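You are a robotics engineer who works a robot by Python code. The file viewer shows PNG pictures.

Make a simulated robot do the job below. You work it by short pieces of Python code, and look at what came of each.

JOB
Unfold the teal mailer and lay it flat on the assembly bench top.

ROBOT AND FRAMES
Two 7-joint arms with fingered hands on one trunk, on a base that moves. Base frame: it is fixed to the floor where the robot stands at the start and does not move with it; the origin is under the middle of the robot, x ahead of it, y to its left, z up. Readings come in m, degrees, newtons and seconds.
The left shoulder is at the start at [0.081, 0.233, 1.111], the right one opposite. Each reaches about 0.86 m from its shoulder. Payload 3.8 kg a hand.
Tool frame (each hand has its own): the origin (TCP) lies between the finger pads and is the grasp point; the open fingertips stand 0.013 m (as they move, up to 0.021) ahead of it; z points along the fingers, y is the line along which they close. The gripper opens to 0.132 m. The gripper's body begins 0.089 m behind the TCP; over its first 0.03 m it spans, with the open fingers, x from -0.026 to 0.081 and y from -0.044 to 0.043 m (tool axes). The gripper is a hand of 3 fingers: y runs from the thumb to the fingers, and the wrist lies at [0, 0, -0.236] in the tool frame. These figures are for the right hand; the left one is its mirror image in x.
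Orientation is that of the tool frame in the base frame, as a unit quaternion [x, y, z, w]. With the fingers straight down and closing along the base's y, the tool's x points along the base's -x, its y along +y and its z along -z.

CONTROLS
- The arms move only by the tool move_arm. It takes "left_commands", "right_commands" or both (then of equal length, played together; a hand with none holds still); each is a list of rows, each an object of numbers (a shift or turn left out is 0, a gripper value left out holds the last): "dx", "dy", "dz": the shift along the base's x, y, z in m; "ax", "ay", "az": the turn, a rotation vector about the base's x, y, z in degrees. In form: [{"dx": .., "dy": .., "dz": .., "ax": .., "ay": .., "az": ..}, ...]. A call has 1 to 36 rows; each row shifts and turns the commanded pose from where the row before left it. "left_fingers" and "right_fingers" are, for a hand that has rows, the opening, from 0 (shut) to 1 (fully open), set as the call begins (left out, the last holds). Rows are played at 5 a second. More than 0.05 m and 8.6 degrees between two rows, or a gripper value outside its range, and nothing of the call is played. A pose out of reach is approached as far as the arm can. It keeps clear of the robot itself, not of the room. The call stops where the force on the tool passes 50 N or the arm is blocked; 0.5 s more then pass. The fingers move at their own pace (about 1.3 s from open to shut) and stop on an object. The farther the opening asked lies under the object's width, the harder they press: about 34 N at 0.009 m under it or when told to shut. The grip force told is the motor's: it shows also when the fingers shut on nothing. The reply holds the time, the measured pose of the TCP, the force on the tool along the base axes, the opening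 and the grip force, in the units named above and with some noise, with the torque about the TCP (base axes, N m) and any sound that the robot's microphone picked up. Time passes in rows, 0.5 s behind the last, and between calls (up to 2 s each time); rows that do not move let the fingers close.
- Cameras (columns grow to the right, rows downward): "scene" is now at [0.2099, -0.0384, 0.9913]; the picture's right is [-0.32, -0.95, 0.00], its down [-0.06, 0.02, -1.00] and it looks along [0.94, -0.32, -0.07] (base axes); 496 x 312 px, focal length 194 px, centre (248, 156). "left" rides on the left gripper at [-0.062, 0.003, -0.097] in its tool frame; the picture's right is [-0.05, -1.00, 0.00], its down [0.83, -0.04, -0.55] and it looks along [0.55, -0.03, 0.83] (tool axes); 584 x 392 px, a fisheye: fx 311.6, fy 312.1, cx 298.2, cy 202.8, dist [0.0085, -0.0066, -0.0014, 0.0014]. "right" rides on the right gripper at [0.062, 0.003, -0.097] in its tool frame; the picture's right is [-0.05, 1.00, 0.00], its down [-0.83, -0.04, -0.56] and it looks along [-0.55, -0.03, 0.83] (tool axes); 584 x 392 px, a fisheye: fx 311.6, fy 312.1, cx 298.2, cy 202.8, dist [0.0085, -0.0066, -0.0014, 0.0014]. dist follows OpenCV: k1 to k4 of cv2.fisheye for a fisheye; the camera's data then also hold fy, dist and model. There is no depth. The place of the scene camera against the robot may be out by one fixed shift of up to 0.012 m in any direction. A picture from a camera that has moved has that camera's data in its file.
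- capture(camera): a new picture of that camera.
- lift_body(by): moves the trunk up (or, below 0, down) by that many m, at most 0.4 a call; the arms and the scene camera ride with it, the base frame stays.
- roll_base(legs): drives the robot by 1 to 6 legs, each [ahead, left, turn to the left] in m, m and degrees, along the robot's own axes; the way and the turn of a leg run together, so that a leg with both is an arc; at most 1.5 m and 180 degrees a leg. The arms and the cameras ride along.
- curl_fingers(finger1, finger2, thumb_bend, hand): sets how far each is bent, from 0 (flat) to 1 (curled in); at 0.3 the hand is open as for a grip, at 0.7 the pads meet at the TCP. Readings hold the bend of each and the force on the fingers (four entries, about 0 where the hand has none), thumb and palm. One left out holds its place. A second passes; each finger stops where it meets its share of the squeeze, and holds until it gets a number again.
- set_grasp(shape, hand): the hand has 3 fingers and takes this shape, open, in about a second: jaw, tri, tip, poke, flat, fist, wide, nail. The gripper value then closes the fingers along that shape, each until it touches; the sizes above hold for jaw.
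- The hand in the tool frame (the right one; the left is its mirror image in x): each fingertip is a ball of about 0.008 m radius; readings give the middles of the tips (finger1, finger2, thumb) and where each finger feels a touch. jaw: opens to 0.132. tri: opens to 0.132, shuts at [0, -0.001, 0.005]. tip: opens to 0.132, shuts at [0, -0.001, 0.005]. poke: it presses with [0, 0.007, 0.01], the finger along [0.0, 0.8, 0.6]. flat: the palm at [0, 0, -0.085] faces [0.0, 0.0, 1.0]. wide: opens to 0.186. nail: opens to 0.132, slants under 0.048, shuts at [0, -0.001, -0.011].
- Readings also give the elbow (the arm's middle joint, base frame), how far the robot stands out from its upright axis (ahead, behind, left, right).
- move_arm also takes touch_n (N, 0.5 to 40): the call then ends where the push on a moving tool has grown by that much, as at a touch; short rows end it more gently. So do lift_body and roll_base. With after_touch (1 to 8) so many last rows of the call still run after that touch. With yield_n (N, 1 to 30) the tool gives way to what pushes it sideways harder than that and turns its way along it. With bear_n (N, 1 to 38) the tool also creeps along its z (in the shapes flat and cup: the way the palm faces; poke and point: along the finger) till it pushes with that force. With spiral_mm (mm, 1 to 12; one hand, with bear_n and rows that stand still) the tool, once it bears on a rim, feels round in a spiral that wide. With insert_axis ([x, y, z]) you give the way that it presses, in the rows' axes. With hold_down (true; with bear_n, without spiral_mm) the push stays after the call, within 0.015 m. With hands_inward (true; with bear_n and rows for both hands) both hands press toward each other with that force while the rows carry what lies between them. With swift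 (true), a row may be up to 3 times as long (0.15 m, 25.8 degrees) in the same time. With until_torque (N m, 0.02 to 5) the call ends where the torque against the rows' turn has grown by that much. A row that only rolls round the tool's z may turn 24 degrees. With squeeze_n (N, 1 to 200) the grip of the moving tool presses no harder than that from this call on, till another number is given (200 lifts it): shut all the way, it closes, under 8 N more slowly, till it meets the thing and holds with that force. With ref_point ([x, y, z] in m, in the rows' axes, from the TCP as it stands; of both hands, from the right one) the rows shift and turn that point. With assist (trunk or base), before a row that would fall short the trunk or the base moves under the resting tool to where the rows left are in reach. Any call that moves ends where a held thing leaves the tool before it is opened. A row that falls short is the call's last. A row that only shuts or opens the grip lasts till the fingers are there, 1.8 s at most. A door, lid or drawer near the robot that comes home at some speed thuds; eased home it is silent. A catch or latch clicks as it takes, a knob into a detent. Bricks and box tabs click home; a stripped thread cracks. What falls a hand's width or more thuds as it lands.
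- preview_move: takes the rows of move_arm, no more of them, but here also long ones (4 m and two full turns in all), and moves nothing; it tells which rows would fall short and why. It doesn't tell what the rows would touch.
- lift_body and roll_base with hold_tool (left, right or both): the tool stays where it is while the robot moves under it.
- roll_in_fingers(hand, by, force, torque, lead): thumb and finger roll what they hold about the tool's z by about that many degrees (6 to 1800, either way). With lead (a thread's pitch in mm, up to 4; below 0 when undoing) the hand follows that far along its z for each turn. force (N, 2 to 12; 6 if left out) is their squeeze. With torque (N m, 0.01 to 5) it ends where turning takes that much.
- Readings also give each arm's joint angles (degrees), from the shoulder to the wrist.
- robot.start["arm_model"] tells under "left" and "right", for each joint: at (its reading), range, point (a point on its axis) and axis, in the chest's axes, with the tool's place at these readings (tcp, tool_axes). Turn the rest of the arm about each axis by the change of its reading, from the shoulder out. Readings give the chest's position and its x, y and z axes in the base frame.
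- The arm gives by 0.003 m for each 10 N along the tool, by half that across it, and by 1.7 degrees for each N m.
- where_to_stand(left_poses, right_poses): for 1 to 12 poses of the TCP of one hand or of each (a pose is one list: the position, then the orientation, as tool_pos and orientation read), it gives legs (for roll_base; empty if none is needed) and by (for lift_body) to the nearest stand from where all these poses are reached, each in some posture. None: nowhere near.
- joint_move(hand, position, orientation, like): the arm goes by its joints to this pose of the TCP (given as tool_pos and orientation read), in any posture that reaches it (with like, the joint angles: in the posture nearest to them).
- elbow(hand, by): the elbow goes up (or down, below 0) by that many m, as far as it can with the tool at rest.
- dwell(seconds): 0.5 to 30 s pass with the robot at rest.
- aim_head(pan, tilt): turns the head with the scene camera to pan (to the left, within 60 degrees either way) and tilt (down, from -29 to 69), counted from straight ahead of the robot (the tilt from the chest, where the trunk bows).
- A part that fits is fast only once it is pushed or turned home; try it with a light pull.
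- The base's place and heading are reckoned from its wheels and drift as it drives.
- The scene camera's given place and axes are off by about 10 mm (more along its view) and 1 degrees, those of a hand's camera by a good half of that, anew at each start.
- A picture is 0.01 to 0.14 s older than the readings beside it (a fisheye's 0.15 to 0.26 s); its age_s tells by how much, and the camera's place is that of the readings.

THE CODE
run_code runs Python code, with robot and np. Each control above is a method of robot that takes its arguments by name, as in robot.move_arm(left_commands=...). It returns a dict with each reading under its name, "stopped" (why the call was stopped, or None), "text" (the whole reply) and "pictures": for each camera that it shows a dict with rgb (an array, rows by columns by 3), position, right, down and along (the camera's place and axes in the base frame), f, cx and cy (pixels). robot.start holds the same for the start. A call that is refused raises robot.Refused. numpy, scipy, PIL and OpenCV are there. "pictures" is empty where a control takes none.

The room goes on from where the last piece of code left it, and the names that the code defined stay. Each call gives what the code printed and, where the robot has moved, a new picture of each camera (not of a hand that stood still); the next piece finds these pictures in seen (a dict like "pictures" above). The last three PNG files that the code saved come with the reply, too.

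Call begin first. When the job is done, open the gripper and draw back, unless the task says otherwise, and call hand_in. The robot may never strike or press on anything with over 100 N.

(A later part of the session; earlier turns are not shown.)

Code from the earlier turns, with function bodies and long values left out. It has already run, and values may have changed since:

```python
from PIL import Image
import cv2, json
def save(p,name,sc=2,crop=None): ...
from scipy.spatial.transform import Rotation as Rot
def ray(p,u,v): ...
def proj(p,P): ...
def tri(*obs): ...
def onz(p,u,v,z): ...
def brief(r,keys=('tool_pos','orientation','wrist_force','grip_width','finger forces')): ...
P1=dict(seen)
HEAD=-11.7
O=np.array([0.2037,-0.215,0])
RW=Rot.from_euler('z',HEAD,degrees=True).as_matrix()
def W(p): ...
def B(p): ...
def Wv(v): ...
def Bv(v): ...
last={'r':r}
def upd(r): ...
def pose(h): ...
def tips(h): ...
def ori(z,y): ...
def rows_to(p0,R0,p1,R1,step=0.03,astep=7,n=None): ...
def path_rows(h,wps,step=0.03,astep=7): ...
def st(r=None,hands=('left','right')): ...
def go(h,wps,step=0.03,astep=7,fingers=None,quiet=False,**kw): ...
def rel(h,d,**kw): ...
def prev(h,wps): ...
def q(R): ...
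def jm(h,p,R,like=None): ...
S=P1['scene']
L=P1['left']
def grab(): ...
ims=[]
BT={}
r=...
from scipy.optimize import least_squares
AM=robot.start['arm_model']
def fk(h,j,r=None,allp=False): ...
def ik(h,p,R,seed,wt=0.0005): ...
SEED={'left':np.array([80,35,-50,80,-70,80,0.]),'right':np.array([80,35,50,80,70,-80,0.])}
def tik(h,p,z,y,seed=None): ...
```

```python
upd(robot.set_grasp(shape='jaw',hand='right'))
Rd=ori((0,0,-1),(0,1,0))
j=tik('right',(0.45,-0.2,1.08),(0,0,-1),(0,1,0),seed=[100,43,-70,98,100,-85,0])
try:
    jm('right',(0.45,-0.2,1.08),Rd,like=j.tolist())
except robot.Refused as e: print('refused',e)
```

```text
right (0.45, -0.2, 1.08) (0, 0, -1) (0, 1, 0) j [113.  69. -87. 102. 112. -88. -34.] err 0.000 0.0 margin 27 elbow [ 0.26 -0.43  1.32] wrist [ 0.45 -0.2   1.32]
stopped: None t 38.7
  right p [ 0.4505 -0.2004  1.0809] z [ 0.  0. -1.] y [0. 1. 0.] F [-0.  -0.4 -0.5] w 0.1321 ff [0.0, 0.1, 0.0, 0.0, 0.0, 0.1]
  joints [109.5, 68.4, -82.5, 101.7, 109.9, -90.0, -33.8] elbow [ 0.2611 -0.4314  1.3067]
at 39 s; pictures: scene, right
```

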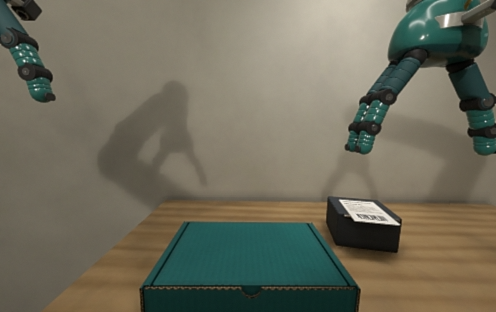

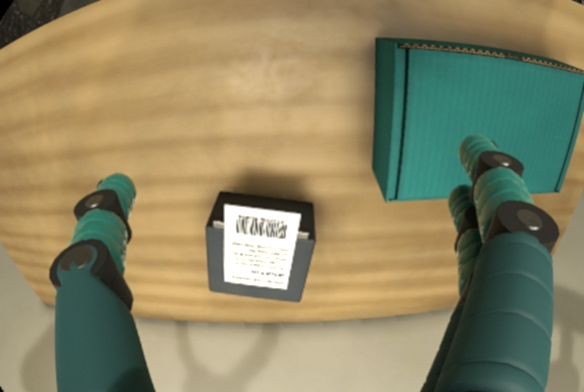

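```python
go('right',[((0.40,0.0,1.04),None)])
ims=[];CAL=[]
def snap():
    p=grab(); CAL.append((p,tips('right'))); return p
for sh,op in [('jaw',1),('jaw',0),('poke',None),('nail',0.3),('nail',0),('tip',0),('flat',None),('wide',None)]:
    r=upd(robot.set_grasp(shape=sh,hand='right'))
    if op is not None: r=upd(robot.move_arm(right_commands=[{}]*3,right_fingers=op))
    r=upd(robot.dwell(seconds=1.5)); print(sh,op,r['right_bend'],r['right_fingertips'],r['right_grip_width'])
    p=snap(); im=cv2.resize(p['rgb'][:200,100:400].copy(),None,fx=3,fy=3,interpolation=cv2.INTER_CUBIC)
    for u in proj(p,[B(t) for t in tips('right')]): cv2.circle(im,(int((u[0]-100+.5)*3),int((u[1]+.5)*3)),2,(255,0,0),-1)
    ims.append(im)
save(np.vstack([np.hstack(ims[:2]),np.hstack(ims[2:4])]),'a.png',1)
save(np.vstack([np.hstack(ims[4:6]),np.hstack(ims[6:8])]),'b.png',1)
```

```text
stopped: None t 40.8
  right p [0.3978 0.002  1.0389] z [ 0.  0. -1.] y [0. 1. 0.] F [ 0.1 -0.2 -0.1] w 0.1321 ff [0.0, 0.0, 0.0, 0.0, 0.0, 0.1]
  !! right joints allow a turn about the tool's z of: [210.0, -160.0]
jaw 1 [0.3, 0.3, 0.3] [[0.0118, 0.0745, 0.005], [-0.0127, 0.0739, 0.0051], [0.0, -0.0751, 0.0043]] 0.1321
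jaw 0 [0.74, 0.74, 0.73] [[0.0123, -0.0019, 0.0016], [-0.0124, -0.0012, 0.0012], [-0.0002, 0.0021, 0.001]] 0.0
poke None [0.73, 0.73, 1.0] [[0.0121, 0.0161, -0.0222], [-0.0126, 0.016, -0.0211], [0.0002, 0.0269, -0.0168]] 0.0
nail 0.3 [0.62, 0.62, 0.45] [[0.0118, 0.0278, -0.0104], [-0.012, 0.0274, -0.0111], [-0.0002, -0.0289, -0.0117]] 0.0399
nail 0 [0.78, 0.78, 0.89] [[0.0121, 0.0016, -0.0118], [-0.0118, 0.0011, -0.0116], [-0.0007, -0.003, -0.0153]] 0.0002
tip 0 [0.75, 0.75, 0.77] [[0.0122, -0.0039, 0.0006], [-0.0115, -0.0034, 0.0016], [0.0002, 0.0015, -0.0004]] 0.0
flat None [0.59, 0.59, 0.16] [[0.0109, 0.0187, 0.0163], [-0.0116, 0.018, 0.0162], [-0.0005, 0.0199, 0.0028]] 0.0
wide None [0.02, 0.02, 0.0] [[0.0122, 0.102, -0.0133], [-0.0114, 0.1022, -0.0132], [0.0001, -0.1024, -0.0152]] 0.1854
at 83 s; pictures: scene, right, a.png, b.png
```

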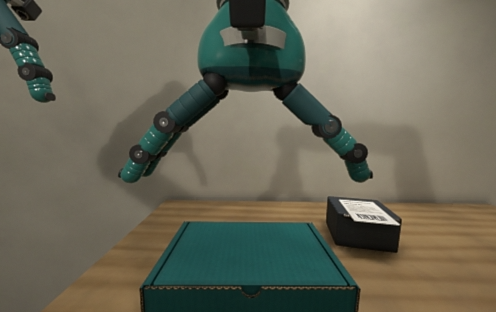

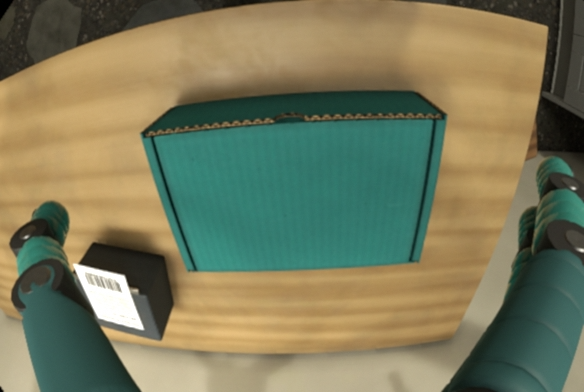

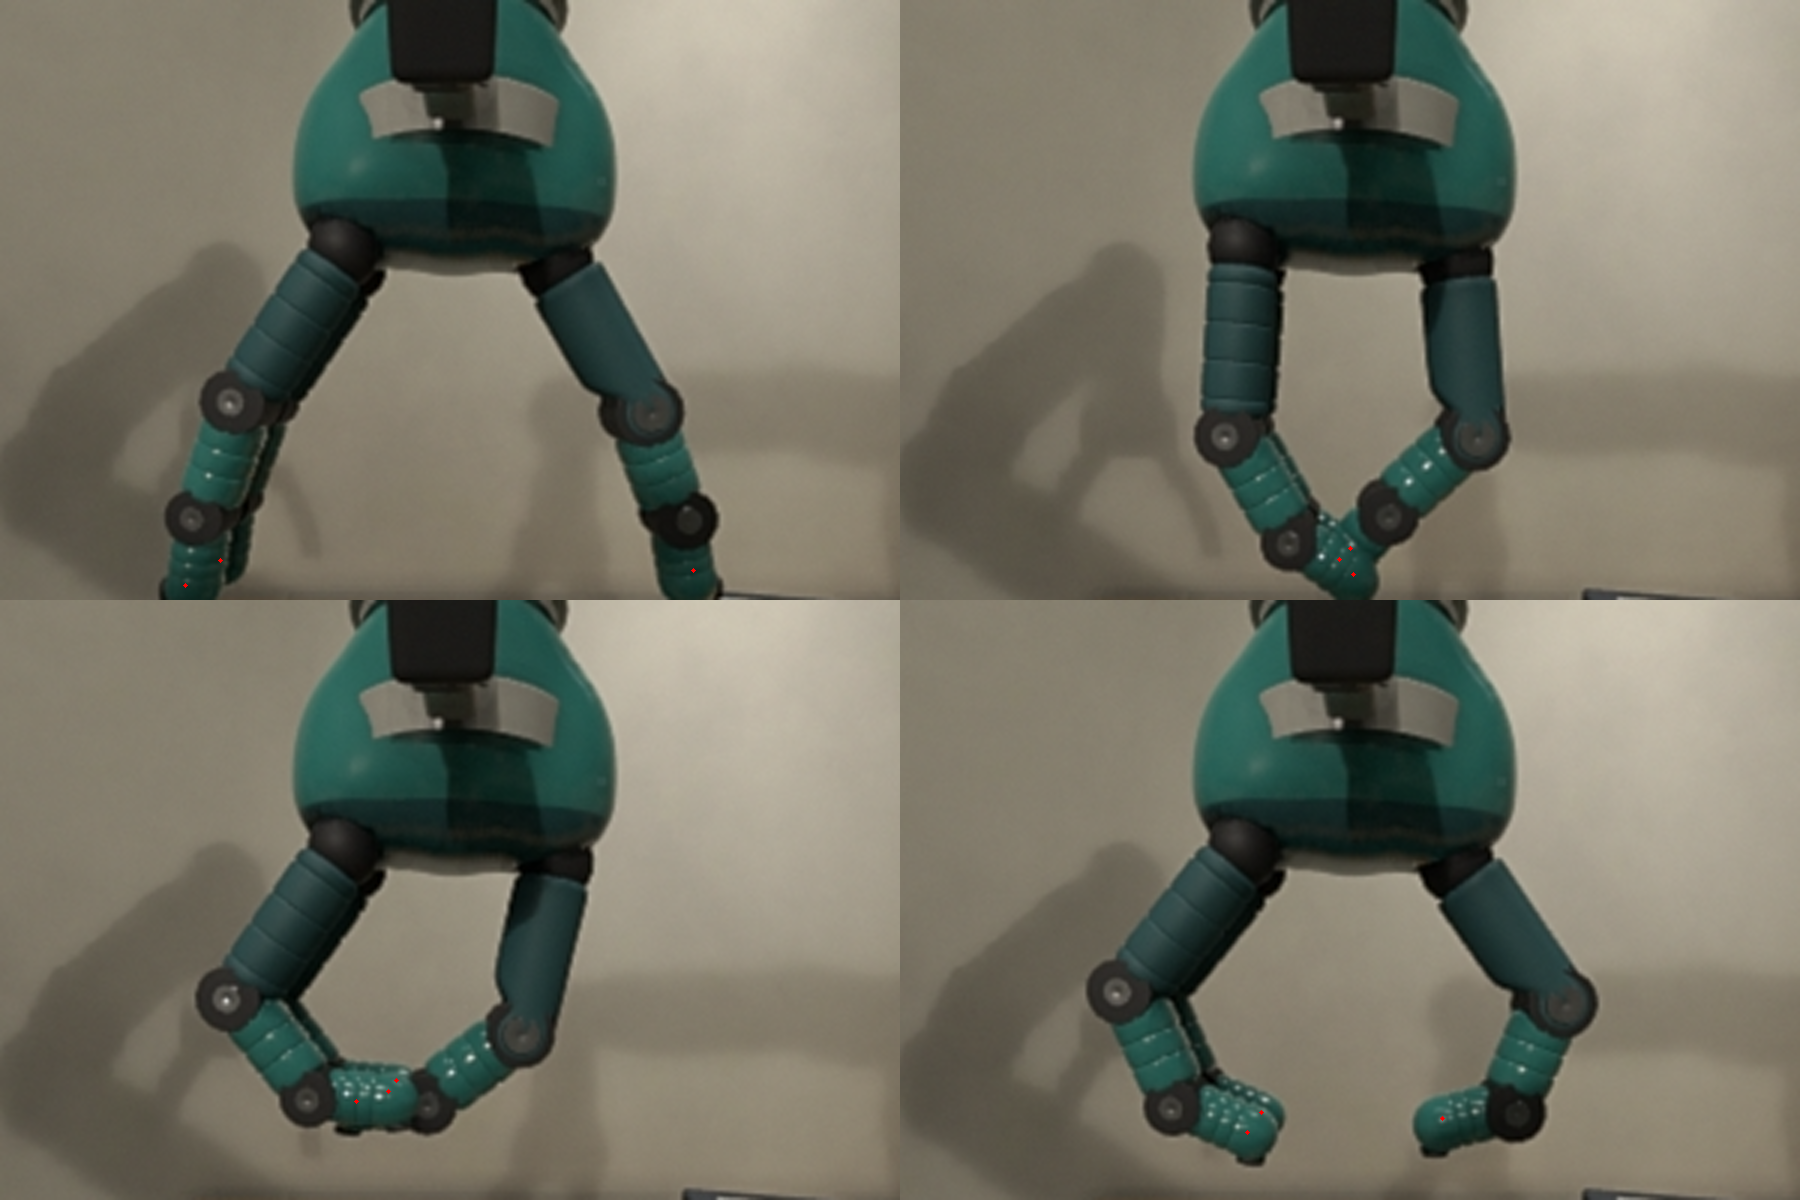

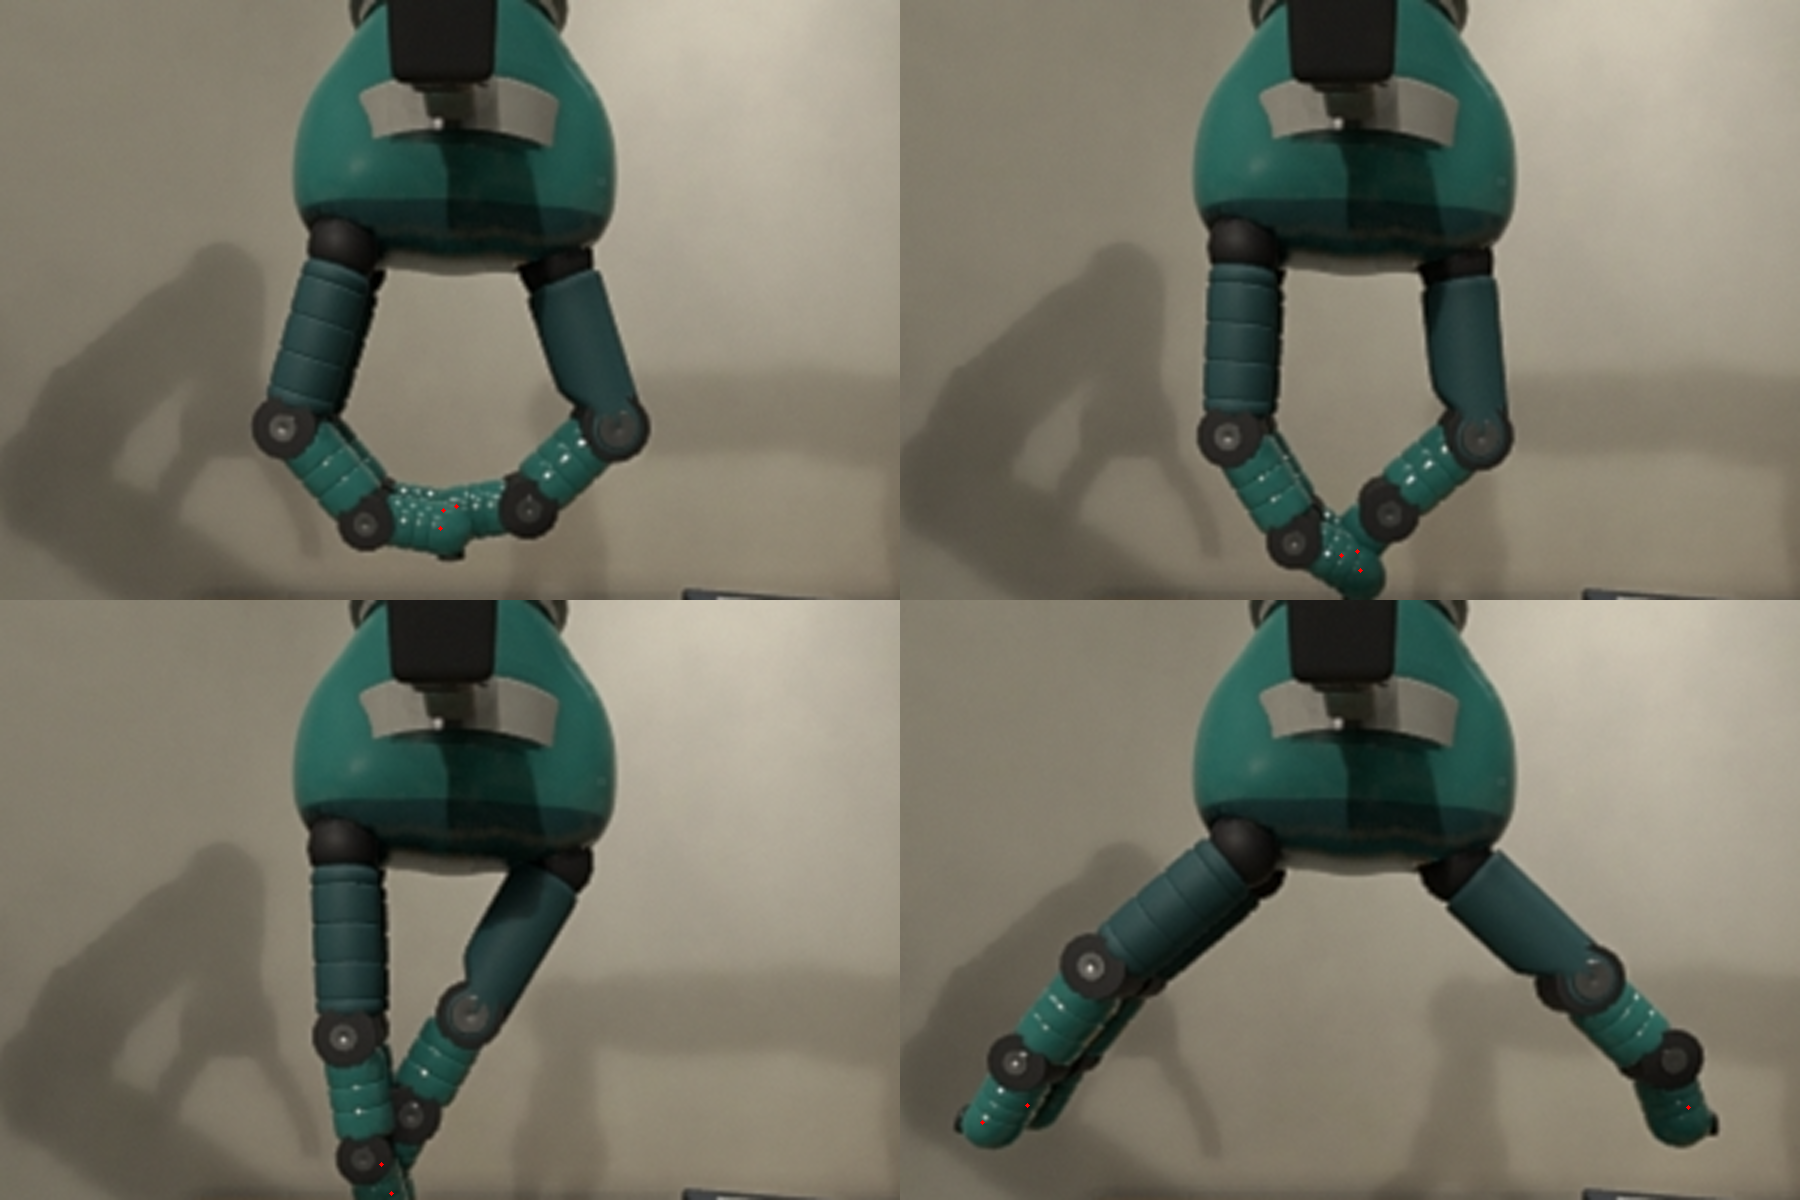

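```python
PR2=seen['right']
upd(robot.set_grasp(shape='jaw',hand='right')); upd(robot.dwell(seconds=0.7))
def pitch(deg): 
    t=np.radians(deg); return ori((np.sin(t),0,-np.cos(t)),(np.cos(t),0,np.sin(t)))
TH=np.array([0,-0.075,0.004])
def at(tip,R,off=TH): return (np.array(tip,float)-R@off,R)
R30=pitch(30)
go('right',[((0.44,-0.05,1.06),pitch(0)),at((0.37,-0.06,0.96),R30)])
print(last['r']['right_joint angles'],tips('right'))
go('right',[at((0.365,-0.06,0.87),R30)],touch_n=3)
print(tips('right')[2])
r=rel('right',(0,0,-0.04),step=0.002,touch_n=2)
print(tips('right')[2]); print(r['text'])
rel('right',(0,0,0.03))
upd(robot.aim_head(pan=0,tilt=25))
```

```text
stopped: None t 88.4
  right p [ 0.4344 -0.0607  1.0009] z [ 0.5   0.   -0.87] y [ 0.87 -0.    0.5 ] F [ 0.6 -0.3 -0.5] w 0.1321 ff [0.1, 0.0, 0.1, 0.0, 0.0, 0.0]
  !! right joints allow a turn about the tool's z of: [70.0, -300.0]
[122.5, 48.4, -104.6, 126.0, 71.6, -65.9, 109.0] [[ 0.5014 -0.0498  1.0332]
 [ 0.501  -0.0731  1.0333]
 [ 0.3713 -0.0602  0.9604]]
stopped: None t 92.3
  right p [ 0.4276 -0.0595  0.9111] z [ 0.5  -0.   -0.87] y [0.87 0.   0.5 ] F [ 0.7 -0.4  0.3] w 0.1321 ff [0.1, 0.0, 0.0, 0.0, 0.0, 0.0]
  !! right joints allow a turn about the tool's z of: [100.0, -330.0]
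[ 0.3644 -0.0595  0.8707]
stopped: stopped in row 7 (right hand): the force on the tool changed by as much as was asked; the commanded pose now lies on the row's line, as far along as the tool got t 94.2
  right p [ 0.4273 -0.0594  0.9008] z [ 0.5  -0.   -0.87] y [0.87 0.   0.5 ] F [-0.3 -0.2 -0.3] w 0.1318 ff [0.2, 0.1, 0.0, 0.1, 0.1, 0.0]
  !! right joints allow a turn about the tool's z of: [110.0, -330.0]
  !! stopped in row 7 (right hand): the force on the tool changed by as much as was asked; the commanded pose now lies on the row's line, as far along as the tool got
[ 0.3642 -0.0596  0.8604]
clock: 94.2
left_tool_pos: [0.6956, -0.0109, 1.1298]
left_orientation: [0.101, 0.995, 0.001, -0.002]
left_wrist_force: [0.1, 0.5, 0.0]
left_moment: [0.0, -0.03, 0.02]
left_grip_width: 0.1321
left_grip_force: 0.0
left_shape: jaw
left_bend: [0.3, 0.3, 0.3]
left_finger forces: [0.1, 0.0, 0.1, 0.0, 0.0, 0.0]
left_fingertips: [[-0.0116, 0.0738, 0.0051], [0.0121, 0.0741, 0.0052], [0.0001, -0.0751, 0.0039]]
left_joint angles: [99.9, 79.2, -64.7, 99.1, -71.9, 104.2, -44.4]
left_elbow: [0.5184, 0.2174, 1.2863]
right_tool_pos: [0.6101, -0.3598, 0.9008]
right_orientation: [0.748, 0.611, 0.162, 0.202]
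right_wrist_force: [-0.3, -0.1, -0.3]
right_moment: [0.0, -0.06, -0.01]
right_grip_width: 0.1318
right_grip_force: 0.1
right_shape: jaw
right_bend: [0.3, 0.3, 0.3]
right_finger forces: [0.2, 0.1, 0.0, 0.1, 0.1, 0.0]
right_fingertips: [[0.0112, 0.0741, 0.0056], [-0.0121, 0.0739, 0.0053], [0.0001, -0.0749, 0.0034]]
right_joint angles: [112.3, 40.7, -110.5, 124.7, 55.4, -65.6, 119.7]
right_elbow: [0.4733, -0.5785, 1.2784]
right joints allow a turn about the tool's z of: [110.0, -330.0]
trunk travel left (down, up): [-0.473, 0.008]
robot x, y, heading: [0.204, -0.2151, -11.7]
stands out: [0.528, 0.28, 0.552, 0.375]
chest position: [0.1922, -0.2112, 1.1779]
chest axes: [[0.9663, -0.1998, -0.1622], [0.2025, 0.9793, 0.0], [0.1589, -0.0328, 0.9868]]
head pan, tilt: [0.0, 8.1]
stopped in row 7 (right hand): the force on the tool changed by as much as was asked; the commanded pose now lies on the row's line, as far along as the tool got
stopped: None t 94.9
  right p [ 0.4287 -0.0592  0.9306] z [ 0.5  -0.   -0.87] y [0.87 0.   0.5 ] F [-0.5 -0.1 -1.2] w 0.1317 ff [0.0, 0.0, 0.1, 0.0, 0.1, 0.0]
  !! right joints allow a turn about the tool's z of: [100.0, -330.0]
at 96 s; pictures: scene, right
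```

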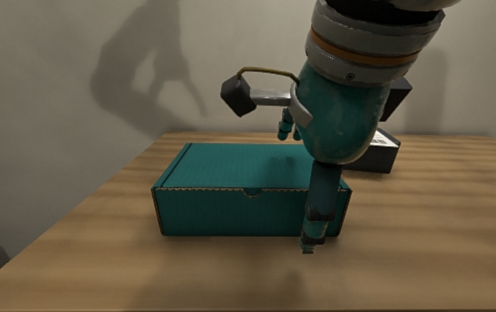

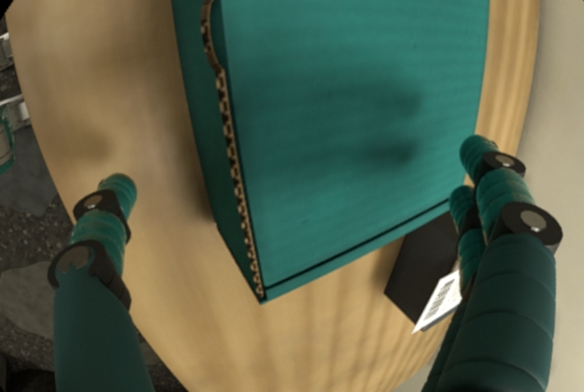

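```python
import time
PR3=seen['right']
def probe(h,d,n,thr=0.6,step=0.001,show=True):
    d=np.array(d,float);d/=np.linalg.norm(d);v=Bv(d*step)
    for i in range(n):
        r=upd(robot.move_arm(**{h+'_commands':[dict(dx=v[0],dy=v[1],dz=v[2])]}))
        ff=r[h+'_finger forces']
        if max(ff)>thr or r['stopped']: break
    if show:
        print('probe',i,'tips',tips(h).round(4).tolist()); st(r,(h,))
    return r
R40=pitch(40)
t0=time.time()
go('right',[at((0.36,-0.06,0.89),R40),at((0.36,-0.06,0.865),R40)])
r=probe('right',(0,0,-1),25)
print(r['text']); print(time.time()-t0)
rel('right',(0,0,0.03))
```

```text
stopped: None t 97.1
  right p [ 0.4136 -0.0627  0.9162] z [ 0.64 -0.   -0.77] y [0.77 0.01 0.64] F [ 0.  -0.5 -0.8] w 0.1317 ff [0.0, 0.0, 0.1, 0.1, 0.1, 0.1]
  !! right joints allow a turn about the tool's z of: [110.0, -350.0]
probe 4 tips [[0.4743, -0.0499, 0.9541], [0.474, -0.0732, 0.9543], [0.3583, -0.0618, 0.8606]]
stopped: None t 99.5
  right p [ 0.4138 -0.0615  0.9111] z [ 0.64  0.   -0.77] y [0.77 0.01 0.64] F [0.3 0.9 0.3] w 0.1315 ff [0.1, 0.0, 0.0, 0.0, 0.8, 0.1]
  !! right_touch: [-, -, [0.0033, -0.0824, 0.0112]]
  !! right joints allow a turn about the tool's z of: [150.0, -350.0]
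clock: 99.5
left_tool_pos: [0.6951, -0.0099, 1.1301]
left_orientation: [0.101, 0.995, 0.0, -0.001]
left_wrist_force: [0.2, 0.0, -1.0]
left_moment: [-0.02, 0.01, 0.04]
left_grip_width: 0.1321
left_grip_force: 0.0
left_shape: jaw
left_bend: [0.3, 0.3, 0.3]
left_finger forces: [0.0, 0.1, 0.1, 0.0, 0.1, 0.0]
left_fingertips: [[-0.0116, 0.0738, 0.0051], [0.0121, 0.0741, 0.0052], [0.0001, -0.0751, 0.0039]]
left_joint angles: [99.9, 79.2, -64.7, 99.1, -71.9, 104.2, -44.4]
left_elbow: [0.5184, 0.2174, 1.2863]
right_tool_pos: [0.5964, -0.3591, 0.9111]
right_orientation: [0.728, 0.596, 0.214, 0.264]
right_wrist_force: [0.5, 0.8, 0.3]
right_moment: [0.03, 0.04, 0.01]
right_grip_width: 0.1315
right_grip_force: 0.1
right_shape: jaw
right_bend: [0.3, 0.3, 0.3]
right_finger forces: [0.1, 0.0, 0.0, 0.0, 0.8, 0.1]
right_fingertips: [[0.0112, 0.0741, 0.0056], [-0.0121, 0.0739, 0.0053], [0.0001, -0.0749, 0.0034]]
right_touch: [-, -, [0.0033, -0.0824, 0.0112]]
right_joint angles: [111.8, 37.8, -112.1, 132.2, 43.4, -76.8, 132.0]
right_elbow: [0.4805, -0.5646, 1.2748]
right joints allow a turn about the tool's z of: [150.0, -350.0]
trunk travel left (down, up): [-0.473, 0.008]
robot x, y, heading: [0.204, -0.2151, -11.7]
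stands out: [0.528, 0.28, 0.552, 0.364]
chest position: [0.1921, -0.2112, 1.178]
chest axes: [[0.9664, -0.1998, -0.1618], [0.2025, 0.9793, 0.0], [0.1585, -0.0328, 0.9868]]
head pan, tilt: [0.0, 25.0]
5.666568279266357
stopped: None t 100.2
  right p [ 0.4133 -0.0619  0.9426] z [ 0.64  0.   -0.77] y [0.77 0.01 0.64] F [-0.2 -0.   0.3] w 0.1316 ff [0.0, 0.0, 0.0, 0.1, 0.0, 0.0]
  !! right joints allow a turn about the tool's z of: [90.0, -350.0]
at 100 s; pictures: scene, right
```

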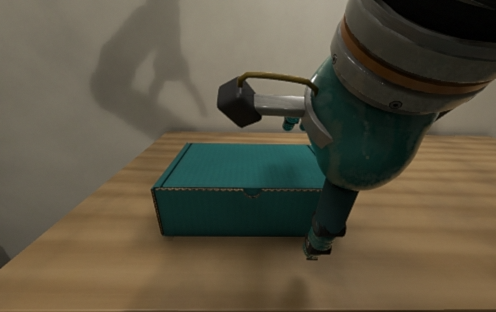

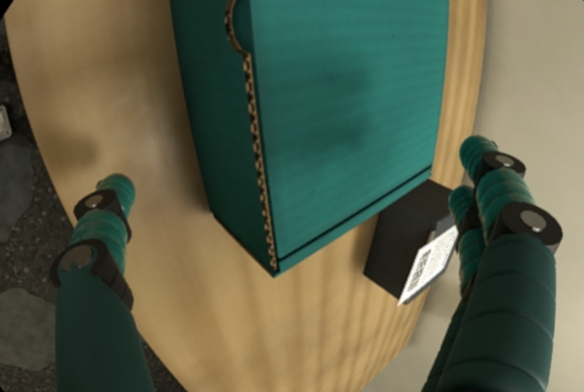

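```python
def touchpts(h):
    p,R=pose(h); t=last['r'].get(h+'_touch')
    if t is None: return None
    if isinstance(t,str):
        t=eval(t.replace('-,','None,').replace('-]','None]'))
    return [None if (x is None or isinstance(x,str)) else (p+R@np.array(x)).round(4).tolist() for x in t]
R20=pitch(20)
go('right',[at((0.37,-0.06,0.96),R30),at((0.43,-0.06,0.96),R20),at((0.43,-0.06,0.943),R20)])
r=probe('right',(0,0,-1),25); print(r.get('right_touch')); print(touchpts('right'))
rel('right',(0,0,0.03))
PR4=robot.capture(camera='right')['pictures']['right']; PS4=grab()
save(PR2,'a.png',3,(120,70,470,300))
save(PS4,'b.png',4,(130,120,410,260))
```

```text
stopped: None t 102.1
  right p [ 0.4993 -0.0594  0.97  ] z [ 0.34 -0.   -0.94] y [ 0.94 -0.    0.34] F [ 0.  -0.2 -0.5] w 0.1316 ff [0.0, 0.0, 0.1, 0.1, 0.1, 0.0]
  !! right joints allow a turn about the tool's z of: [80.0, -250.0]
probe 6 tips [[0.5695, -0.049, 0.9852], [0.5691, -0.0723, 0.9854], [0.4286, -0.0594, 0.9347]]
stopped: None t 105.8
  right p [ 0.4979 -0.0599  0.965 ] z [ 0.34 -0.   -0.94] y [ 0.94 -0.    0.34] F [-0.5 -0.1  1.6] w 0.1316 ff [0.0, 0.1, 0.1, 0.1, 1.7, 0.0]
  !! right_touch: [-, -, [0.0, -0.0843, 0.011]]
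  !! right joints allow a turn about the tool's z of: [80.0, -250.0]
[None, None, [0.0, -0.0843, 0.011]]
[None, None, [0.4225, -0.0595, 0.9258]]
stopped: None t 106.5
  right p [ 0.4983 -0.0596  0.9945] z [ 0.34 -0.   -0.94] y [ 0.94 -0.    0.34] F [0.2 0.  0. ] w 0.1312 ff [0.1, 0.1, 0.0, 0.0, 0.1, 0.0]
  !! right joints allow a turn about the tool's z of: [80.0, -250.0]
at 106 s; pictures: scene, right, a.png, b.png
```

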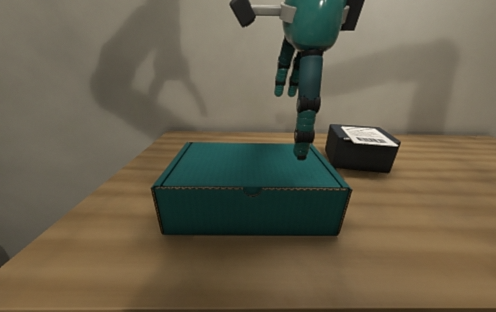

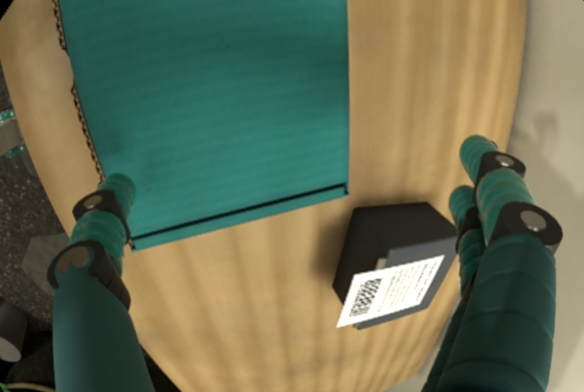

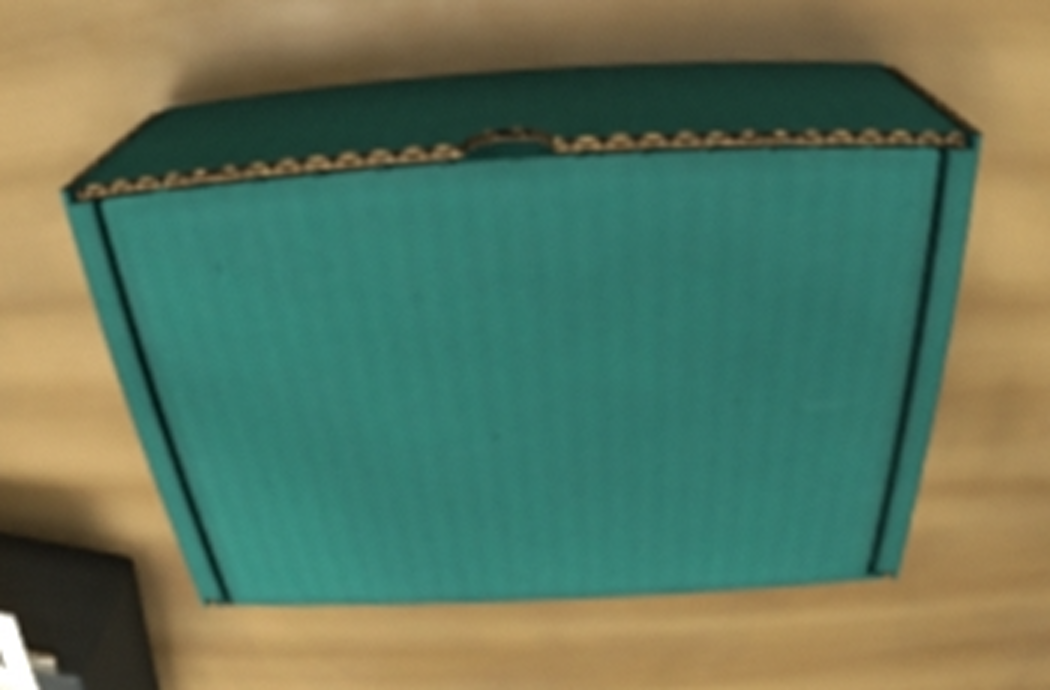

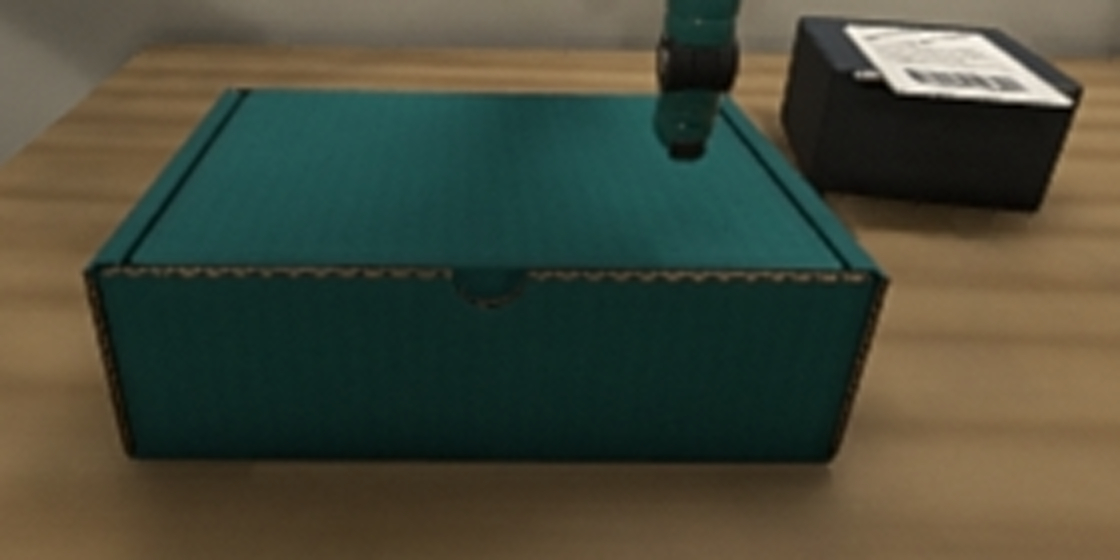

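```python
PL2=robot.capture(camera='left')['pictures']['left']
def cc(U,crop,sc): return (U[0]/sc+crop[0],U[1]/sc+crop[1])
OBS=[]
for n,U in dict(FTR=(63,190),FTL=(980,134),BTR=(204,604),BTL=(898,577),FBR=(160,110),FBL=(889,64)).items(): OBS.append(('right',PR2,n,cc(U,(120,70),3)))
for n,U in dict(FTL=(84,270),FTR=(889,278),BTL=(226,90),BTR=(728,97),FBL=(130,458),FBR=(834,462)).items(): OBS.append(('scene',PS4,n,cc(U,(130,120),4)))
for n,a in [('FTL',(145.6,245.6)),('FTR',(354,246)),('BTL',(185.4,189.2)),('BTR',(310,190.2)),('FBL',(152.6,296.4)),('FBR',(344.6,296.8))]: OBS.append(('scene',P1['scene'],n,a))
OBS+=[('left',P1['left'],'FTL',(181.75,109.5)),('left',P1['left'],'FTR',(410.5,116.75)),('left',PL2,'FTL',(470,130)),('left',PL2,'FBL',(446,108))]
OBS+=[('right',PR4,'FTR',(133,250)),('right',PR4,'BTR',(348,194)),('right',PR3,'FTR',(262,304)),('right',PR3,'FBR',(217,229)),('right',P1['right'],'FBR',(495,113.5)),('right',P1['right'],'FTR',(521,129))]
def corr(p,c):
    M=np.stack([p['right'],p['down'],p['along']],1)
    p=dict(p);p['position']=np.array(p['position'])+M@c[:3];M=M@Rot.from_rotvec(c[3:]).as_matrix()
    p['right'],p['down'],p['along']=M.T;return p
def corner(b,n):
    a,l,yaw,D,Wd=b
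    v=np.array([(-.5 if n[0]=='F' else .5)*D,(.5 if n[2]=='L' else -.5)*Wd,0])
    v=Rot.from_euler('z',yaw).apply(v)
    return np.array([a+v[0],l+v[1],0.925 if n[1]=='T' else 0.851])
ci={'scene':0,'right':1,'left':2}
def res(x):
    e=[]
    for c,p,n,uv in OBS:
        e+=list(proj(corr(p,x[5+6*ci[c]:11+6*ci[c]]),B(corner(x[:5],n)))[0]-np.array(uv))
    for i,sg in enumerate([1,.6,.6]):
        e+=list(x[5+6*i:8+6*i]/(0.007*sg))+list(x[8+6*i:11+6*i]/(0.012*sg))
    return np.array(e)
o=least_squares(res,np.r_[0.487,0,0,0.15,0.24,np.zeros(18)]);x=o.x
print(x[:5],np.degrees(x[2]));print(x[5:].reshape(3,6));print(res(x).round(1))
CC={k:x[5+6*i:11+6*i] for k,i in ci.items()}
for n in ['FTL','FTR','BTL','BTR']: print(n,corner(x[:5],n))
def cam(name,p=None): return corr(p if p is not None else robot.capture(camera=name)['pictures'][name],CC[name])
print('notch',W(onz(cam('right',PR2),*cc((463,153),(120,70),3),0.924)),W(onz(cam('right',PR2),*cc((554,146),(120,70),3),0.924)))
print('notch',W(onz(cam('scene',PS4),*cc((452,273),(130,120),4),0.924)),W(onz(cam('scene',PS4),*cc((527,274),(130,120),4),0.924)))
```

```text
[ 0.4826 -0.0006  0.0105  0.1495  0.2342] 0.6017522771439336
[[-0.0029  0.0003 -0.0048  0.0069  0.0049 -0.0141]
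 [ 0.0019  0.0026  0.0018  0.0023 -0.0029 -0.0028]
 [-0.0023 -0.0024  0.009  -0.0023 -0.0099  0.001 ]]
[ 0.2  0.5  0.2 -0.   0.1  0.6  0.  -0.9  0.4 -0.4 -1.5 -0.5 -0.4  1.
 -0.3  0.5  0.2  0.1  0.4 -0.2 -0.9  1.3  0.2  1.   0.  -1.3 -0.1 -1.
  0.2 -0.6  0.8 -0.5  0.2  0.1  0.1 -0.5  0.5 -0.5  0.4  0.7  0.4 -0.7
 -1.9  0.5  0.8  1.1  0.4  1.3  0.4  1.  -1.4 -3.5 -0.6 -1.1  0.8  1.9
 -0.4  0.  -0.7  0.6  0.4 -1.2  0.5  0.6  0.4  0.3 -0.4 -0.4 -0.5 -0.6
  2.2 -0.3 -1.4  0.1]
FTL [0.4066 0.1156 0.925 ]
FTR [ 0.4091 -0.1185  0.925 ]
BTL [0.5561 0.1172 0.925 ]
BTR [ 0.5586 -0.1169  0.925 ]
notch [ 0.41   -0.0131  0.924 ] [0.4095 0.0085 0.924 ]
notch [0.4111 0.0091 0.924 ] [ 0.4111 -0.013   0.924 ]
at 106 s; pictures: none, as the robot has not moved
```

```python
def side(deg,sgn=-1,y=(1,0,0)):
    t=np.radians(deg); return ori((0,sgn*np.cos(t),-np.sin(t)),y)
for d in (15,25,35):
    t=np.radians(d); j=tik('left',(0.483,0.105,0.895),(0,-np.cos(t),-np.sin(t)),(1,0,0),seed=[46,47,-32,89,-77,68,-152])
RL=side(25)
prev('left',[((0.47,0.25,1.03),ori((0,0,-1),(1,0,0))),((0.483,0.19,0.94),RL),((0.483,0.105,0.895),RL)])
print(last['r']['left_joint angles'])
```

```text
left (0.483, 0.105, 0.895) (0, np.float64(-0.9659258262890683), np.float64(-0.25881904510252074)) (1, 0, 0) j [  35.   31.  -11.   78.  -72.   80. -168.] err 0.000 0.0 margin 4 elbow [0.19 0.38 0.94] wrist [0.48 0.33 0.96]
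left (0.483, 0.105, 0.895) (0, np.float64(-0.9063077870366499), np.float64(-0.42261826174069944)) (1, 0, 0) j [  39.   39.  -19.   84.  -74.   74. -161.] err 0.000 0.0 margin 11 elbow [0.2  0.41 0.96] wrist [0.48 0.32 1.  ]
left (0.483, 0.105, 0.895) (0, np.float64(-0.8191520442889918), np.float64(-0.573576436351046)) (1, 0, 0) j [  44.   46.  -30.   89.  -76.   70. -153.] err 0.000 0.0 margin 19 elbow [0.22 0.44 1.  ] wrist [0.48 0.3  1.03]
every row is in reach
left fingertips at the last pose, as now bent (base frame): [[0.768, -0.233, 0.903], [0.77, -0.223, 0.881], [0.623, -0.197, 0.893]]
[100.1, 79.4, -64.5, 99.2, -71.8, 104.3, -44.3]
at 106 s; pictures: scene
```

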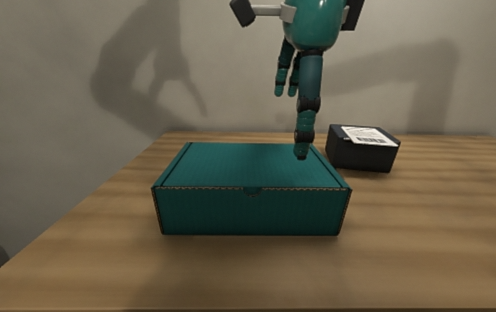

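```python
upd(robot.set_grasp(shape='wide',hand='left'))
go('left',[((0.47,0.25,1.03),ori((0,0,-1),(1,0,0))),((0.483,0.17,0.93),RL),((0.483,0.13,0.905),RL)])
print(tips('left'),last['r']['left_joint angles'])
```

```text
stopped: None t 112.8
  left p [0.4834 0.1327 0.9059] z [-0.   -0.9  -0.43] y [ 1. -0. -0.] F [ 1.  -0.3 -0.1] w 0.1859 ff [0.1, 0.0, 0.1, 0.0, 0.0, 0.0]
  !! left joints allow a turn about the tool's z of: [10.0, -360.0]
[[0.5854 0.1394 0.9225]
 [0.5855 0.1495 0.9003]
 [0.3812 0.1473 0.9127]] [46.1, 54.7, -40.0, 83.7, -52.0, 62.6, -170.3]
at 113 s; pictures: scene, left
```

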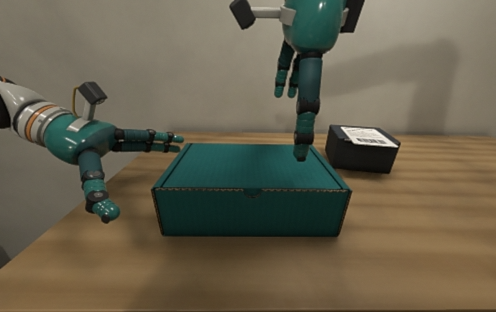

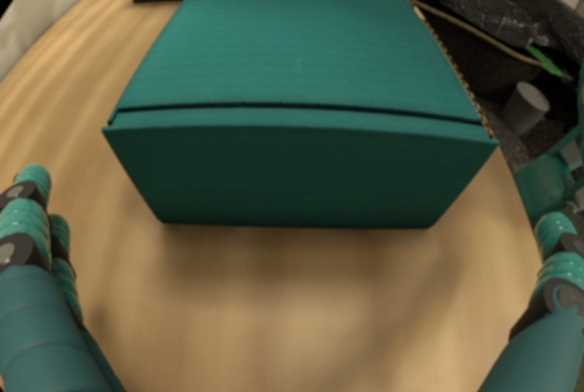

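```python
go('left',[((0.4815,0.104,0.893),RL)],step=0.006,touch_n=4)
r=upd(robot.move_arm(left_commands=[{}]*6,left_fingers=0.87,squeeze_n=10)); st(r,('left',)); print(tips('left'))
r=upd(robot.move_arm(left_commands=[{}]*8,left_fingers=0.70,squeeze_n=10)); st(r,('left',)); print(tips('left'),touchpts('left'),r['left_grip_force'])
```

```text
stopped: None t 114.4
  left p [0.4804 0.1019 0.8907] z [ 0.   -0.91 -0.42] y [ 1.  0. -0.] F [-0.3  0.1 -0.1] w 0.1859 ff [0.1, 0.0, 0.0, 0.0, 0.0, 0.1]
  !! left joints allow a turn about the tool's z of: [10.0, -360.0]
stopped: None t 116.4
  left p [0.4814 0.1024 0.8908] z [ 0.   -0.91 -0.42] y [ 1.  0. -0.] F [ 0.1 -0.3  0.2] w 0.1617 ff [0.3, 0.0, 0.1, 0.0, 0.0, 0.0]
  !! left_touch: [[-0.013, 0.0744, -0.0208], -, -]
  !! left joints allow a turn about the tool's z of: [10.0, -360.0]
[[0.5702 0.1006 0.9029]
 [0.571  0.1112 0.8806]
 [0.3911 0.1079 0.8935]]
stopped: None t 118.8
  left p [0.4811 0.1024 0.8909] z [ 0.   -0.91 -0.42] y [ 1.  0. -0.] F [-0.   0.5  1.1] w 0.1507 ff [6.0, 3.5, 0.0, 0.0, 10.0, 0.1]
  !! left_touch: [[-0.0118, 0.0739, -0.0137], [0.0114, 0.0737, -0.0045], [-0.0012, -0.0768, -0.0066]]
  !! left joints allow a turn about the tool's z of: [10.0, -360.0]
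[[0.5638 0.0974 0.902 ]
 [0.5621 0.1067 0.879 ]
 [0.3975 0.1029 0.8914]] [[0.5551, 0.1101, 0.9071], [0.5548, 0.1114, 0.8822], [0.4043, 0.1077, 0.895]] 9.8
at 119 s; pictures: scene, left
```

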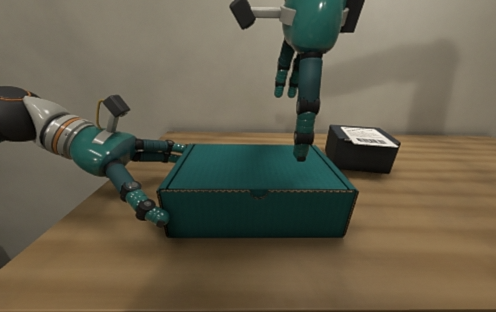

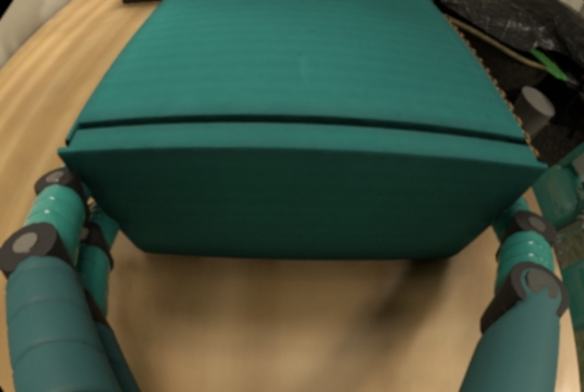

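```python
def pic(name,fn='a.png',sc=3,crop=None,pts=None,lines=None,p=None):
    p=p or cam(name)
    im=p['rgb']; crop=crop or (0,0,im.shape[1],im.shape[0])
    im=cv2.resize(np.ascontiguousarray(im[crop[1]:crop[3],crop[0]:crop[2]]),None,fx=sc,fy=sc,interpolation=cv2.INTER_CUBIC)
    f=lambda P:[(int((u[0]-crop[0])*sc),int((u[1]-crop[1])*sc)) for u in proj(p,[B(t) for t in P])]
    if pts is not None:
        for u in f(pts): cv2.circle(im,u,2,(255,0,0),-1)
    for a,b in (lines or []):
        U=f(np.linspace(a,b,12))
        for i in range(11): cv2.line(im,U[i],U[i+1],(255,255,0),1)
    Image.fromarray(im).save(fn); p['_v']=(crop,sc); return p
def px(p,U): return cc(U,*p['_v'])
def wz(p,U,z): return W(onz(p,*px(p,U),z)).round(4)
def wtri(*o): 
    X,e=tri(*[(p,*px(p,U)) for p,U in o]); return W(X).round(4),e
R25=pitch(25)
go('right',[at((0.385,-0.03,0.965),R25),at((0.385,-0.008,0.92),R25)])
print(tips('right'))
pa=pic('scene','a.png',6,(170,130,350,250),pts=tips('right'))
pb=pic('right','b.png',4,(60,60,330,300),pts=tips('right'))
```

```text
stopped: None t 120.1
  right p [ 0.4518 -0.0075  0.955 ] z [ 0.42 -0.   -0.91] y [ 0.91 -0.    0.42] F [-0.3  0.4  0.3] w 0.1312 ff [0.1, 0.1, 0.1, 0.0, 0.0, 0.0]
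  !! left_touch: [[-0.0116, 0.0738, -0.0135], [0.011, 0.0744, -0.0041], [-0.0011, -0.0773, -0.0054]]
  !! right joints allow a turn about the tool's z of: [70.0, -280.0]
[[ 0.5214  0.0036  0.9812]
 [ 0.521  -0.0197  0.9814]
 [ 0.3853 -0.0072  0.9197]]
at 120 s; pictures: scene, right, a.png, b.png
```

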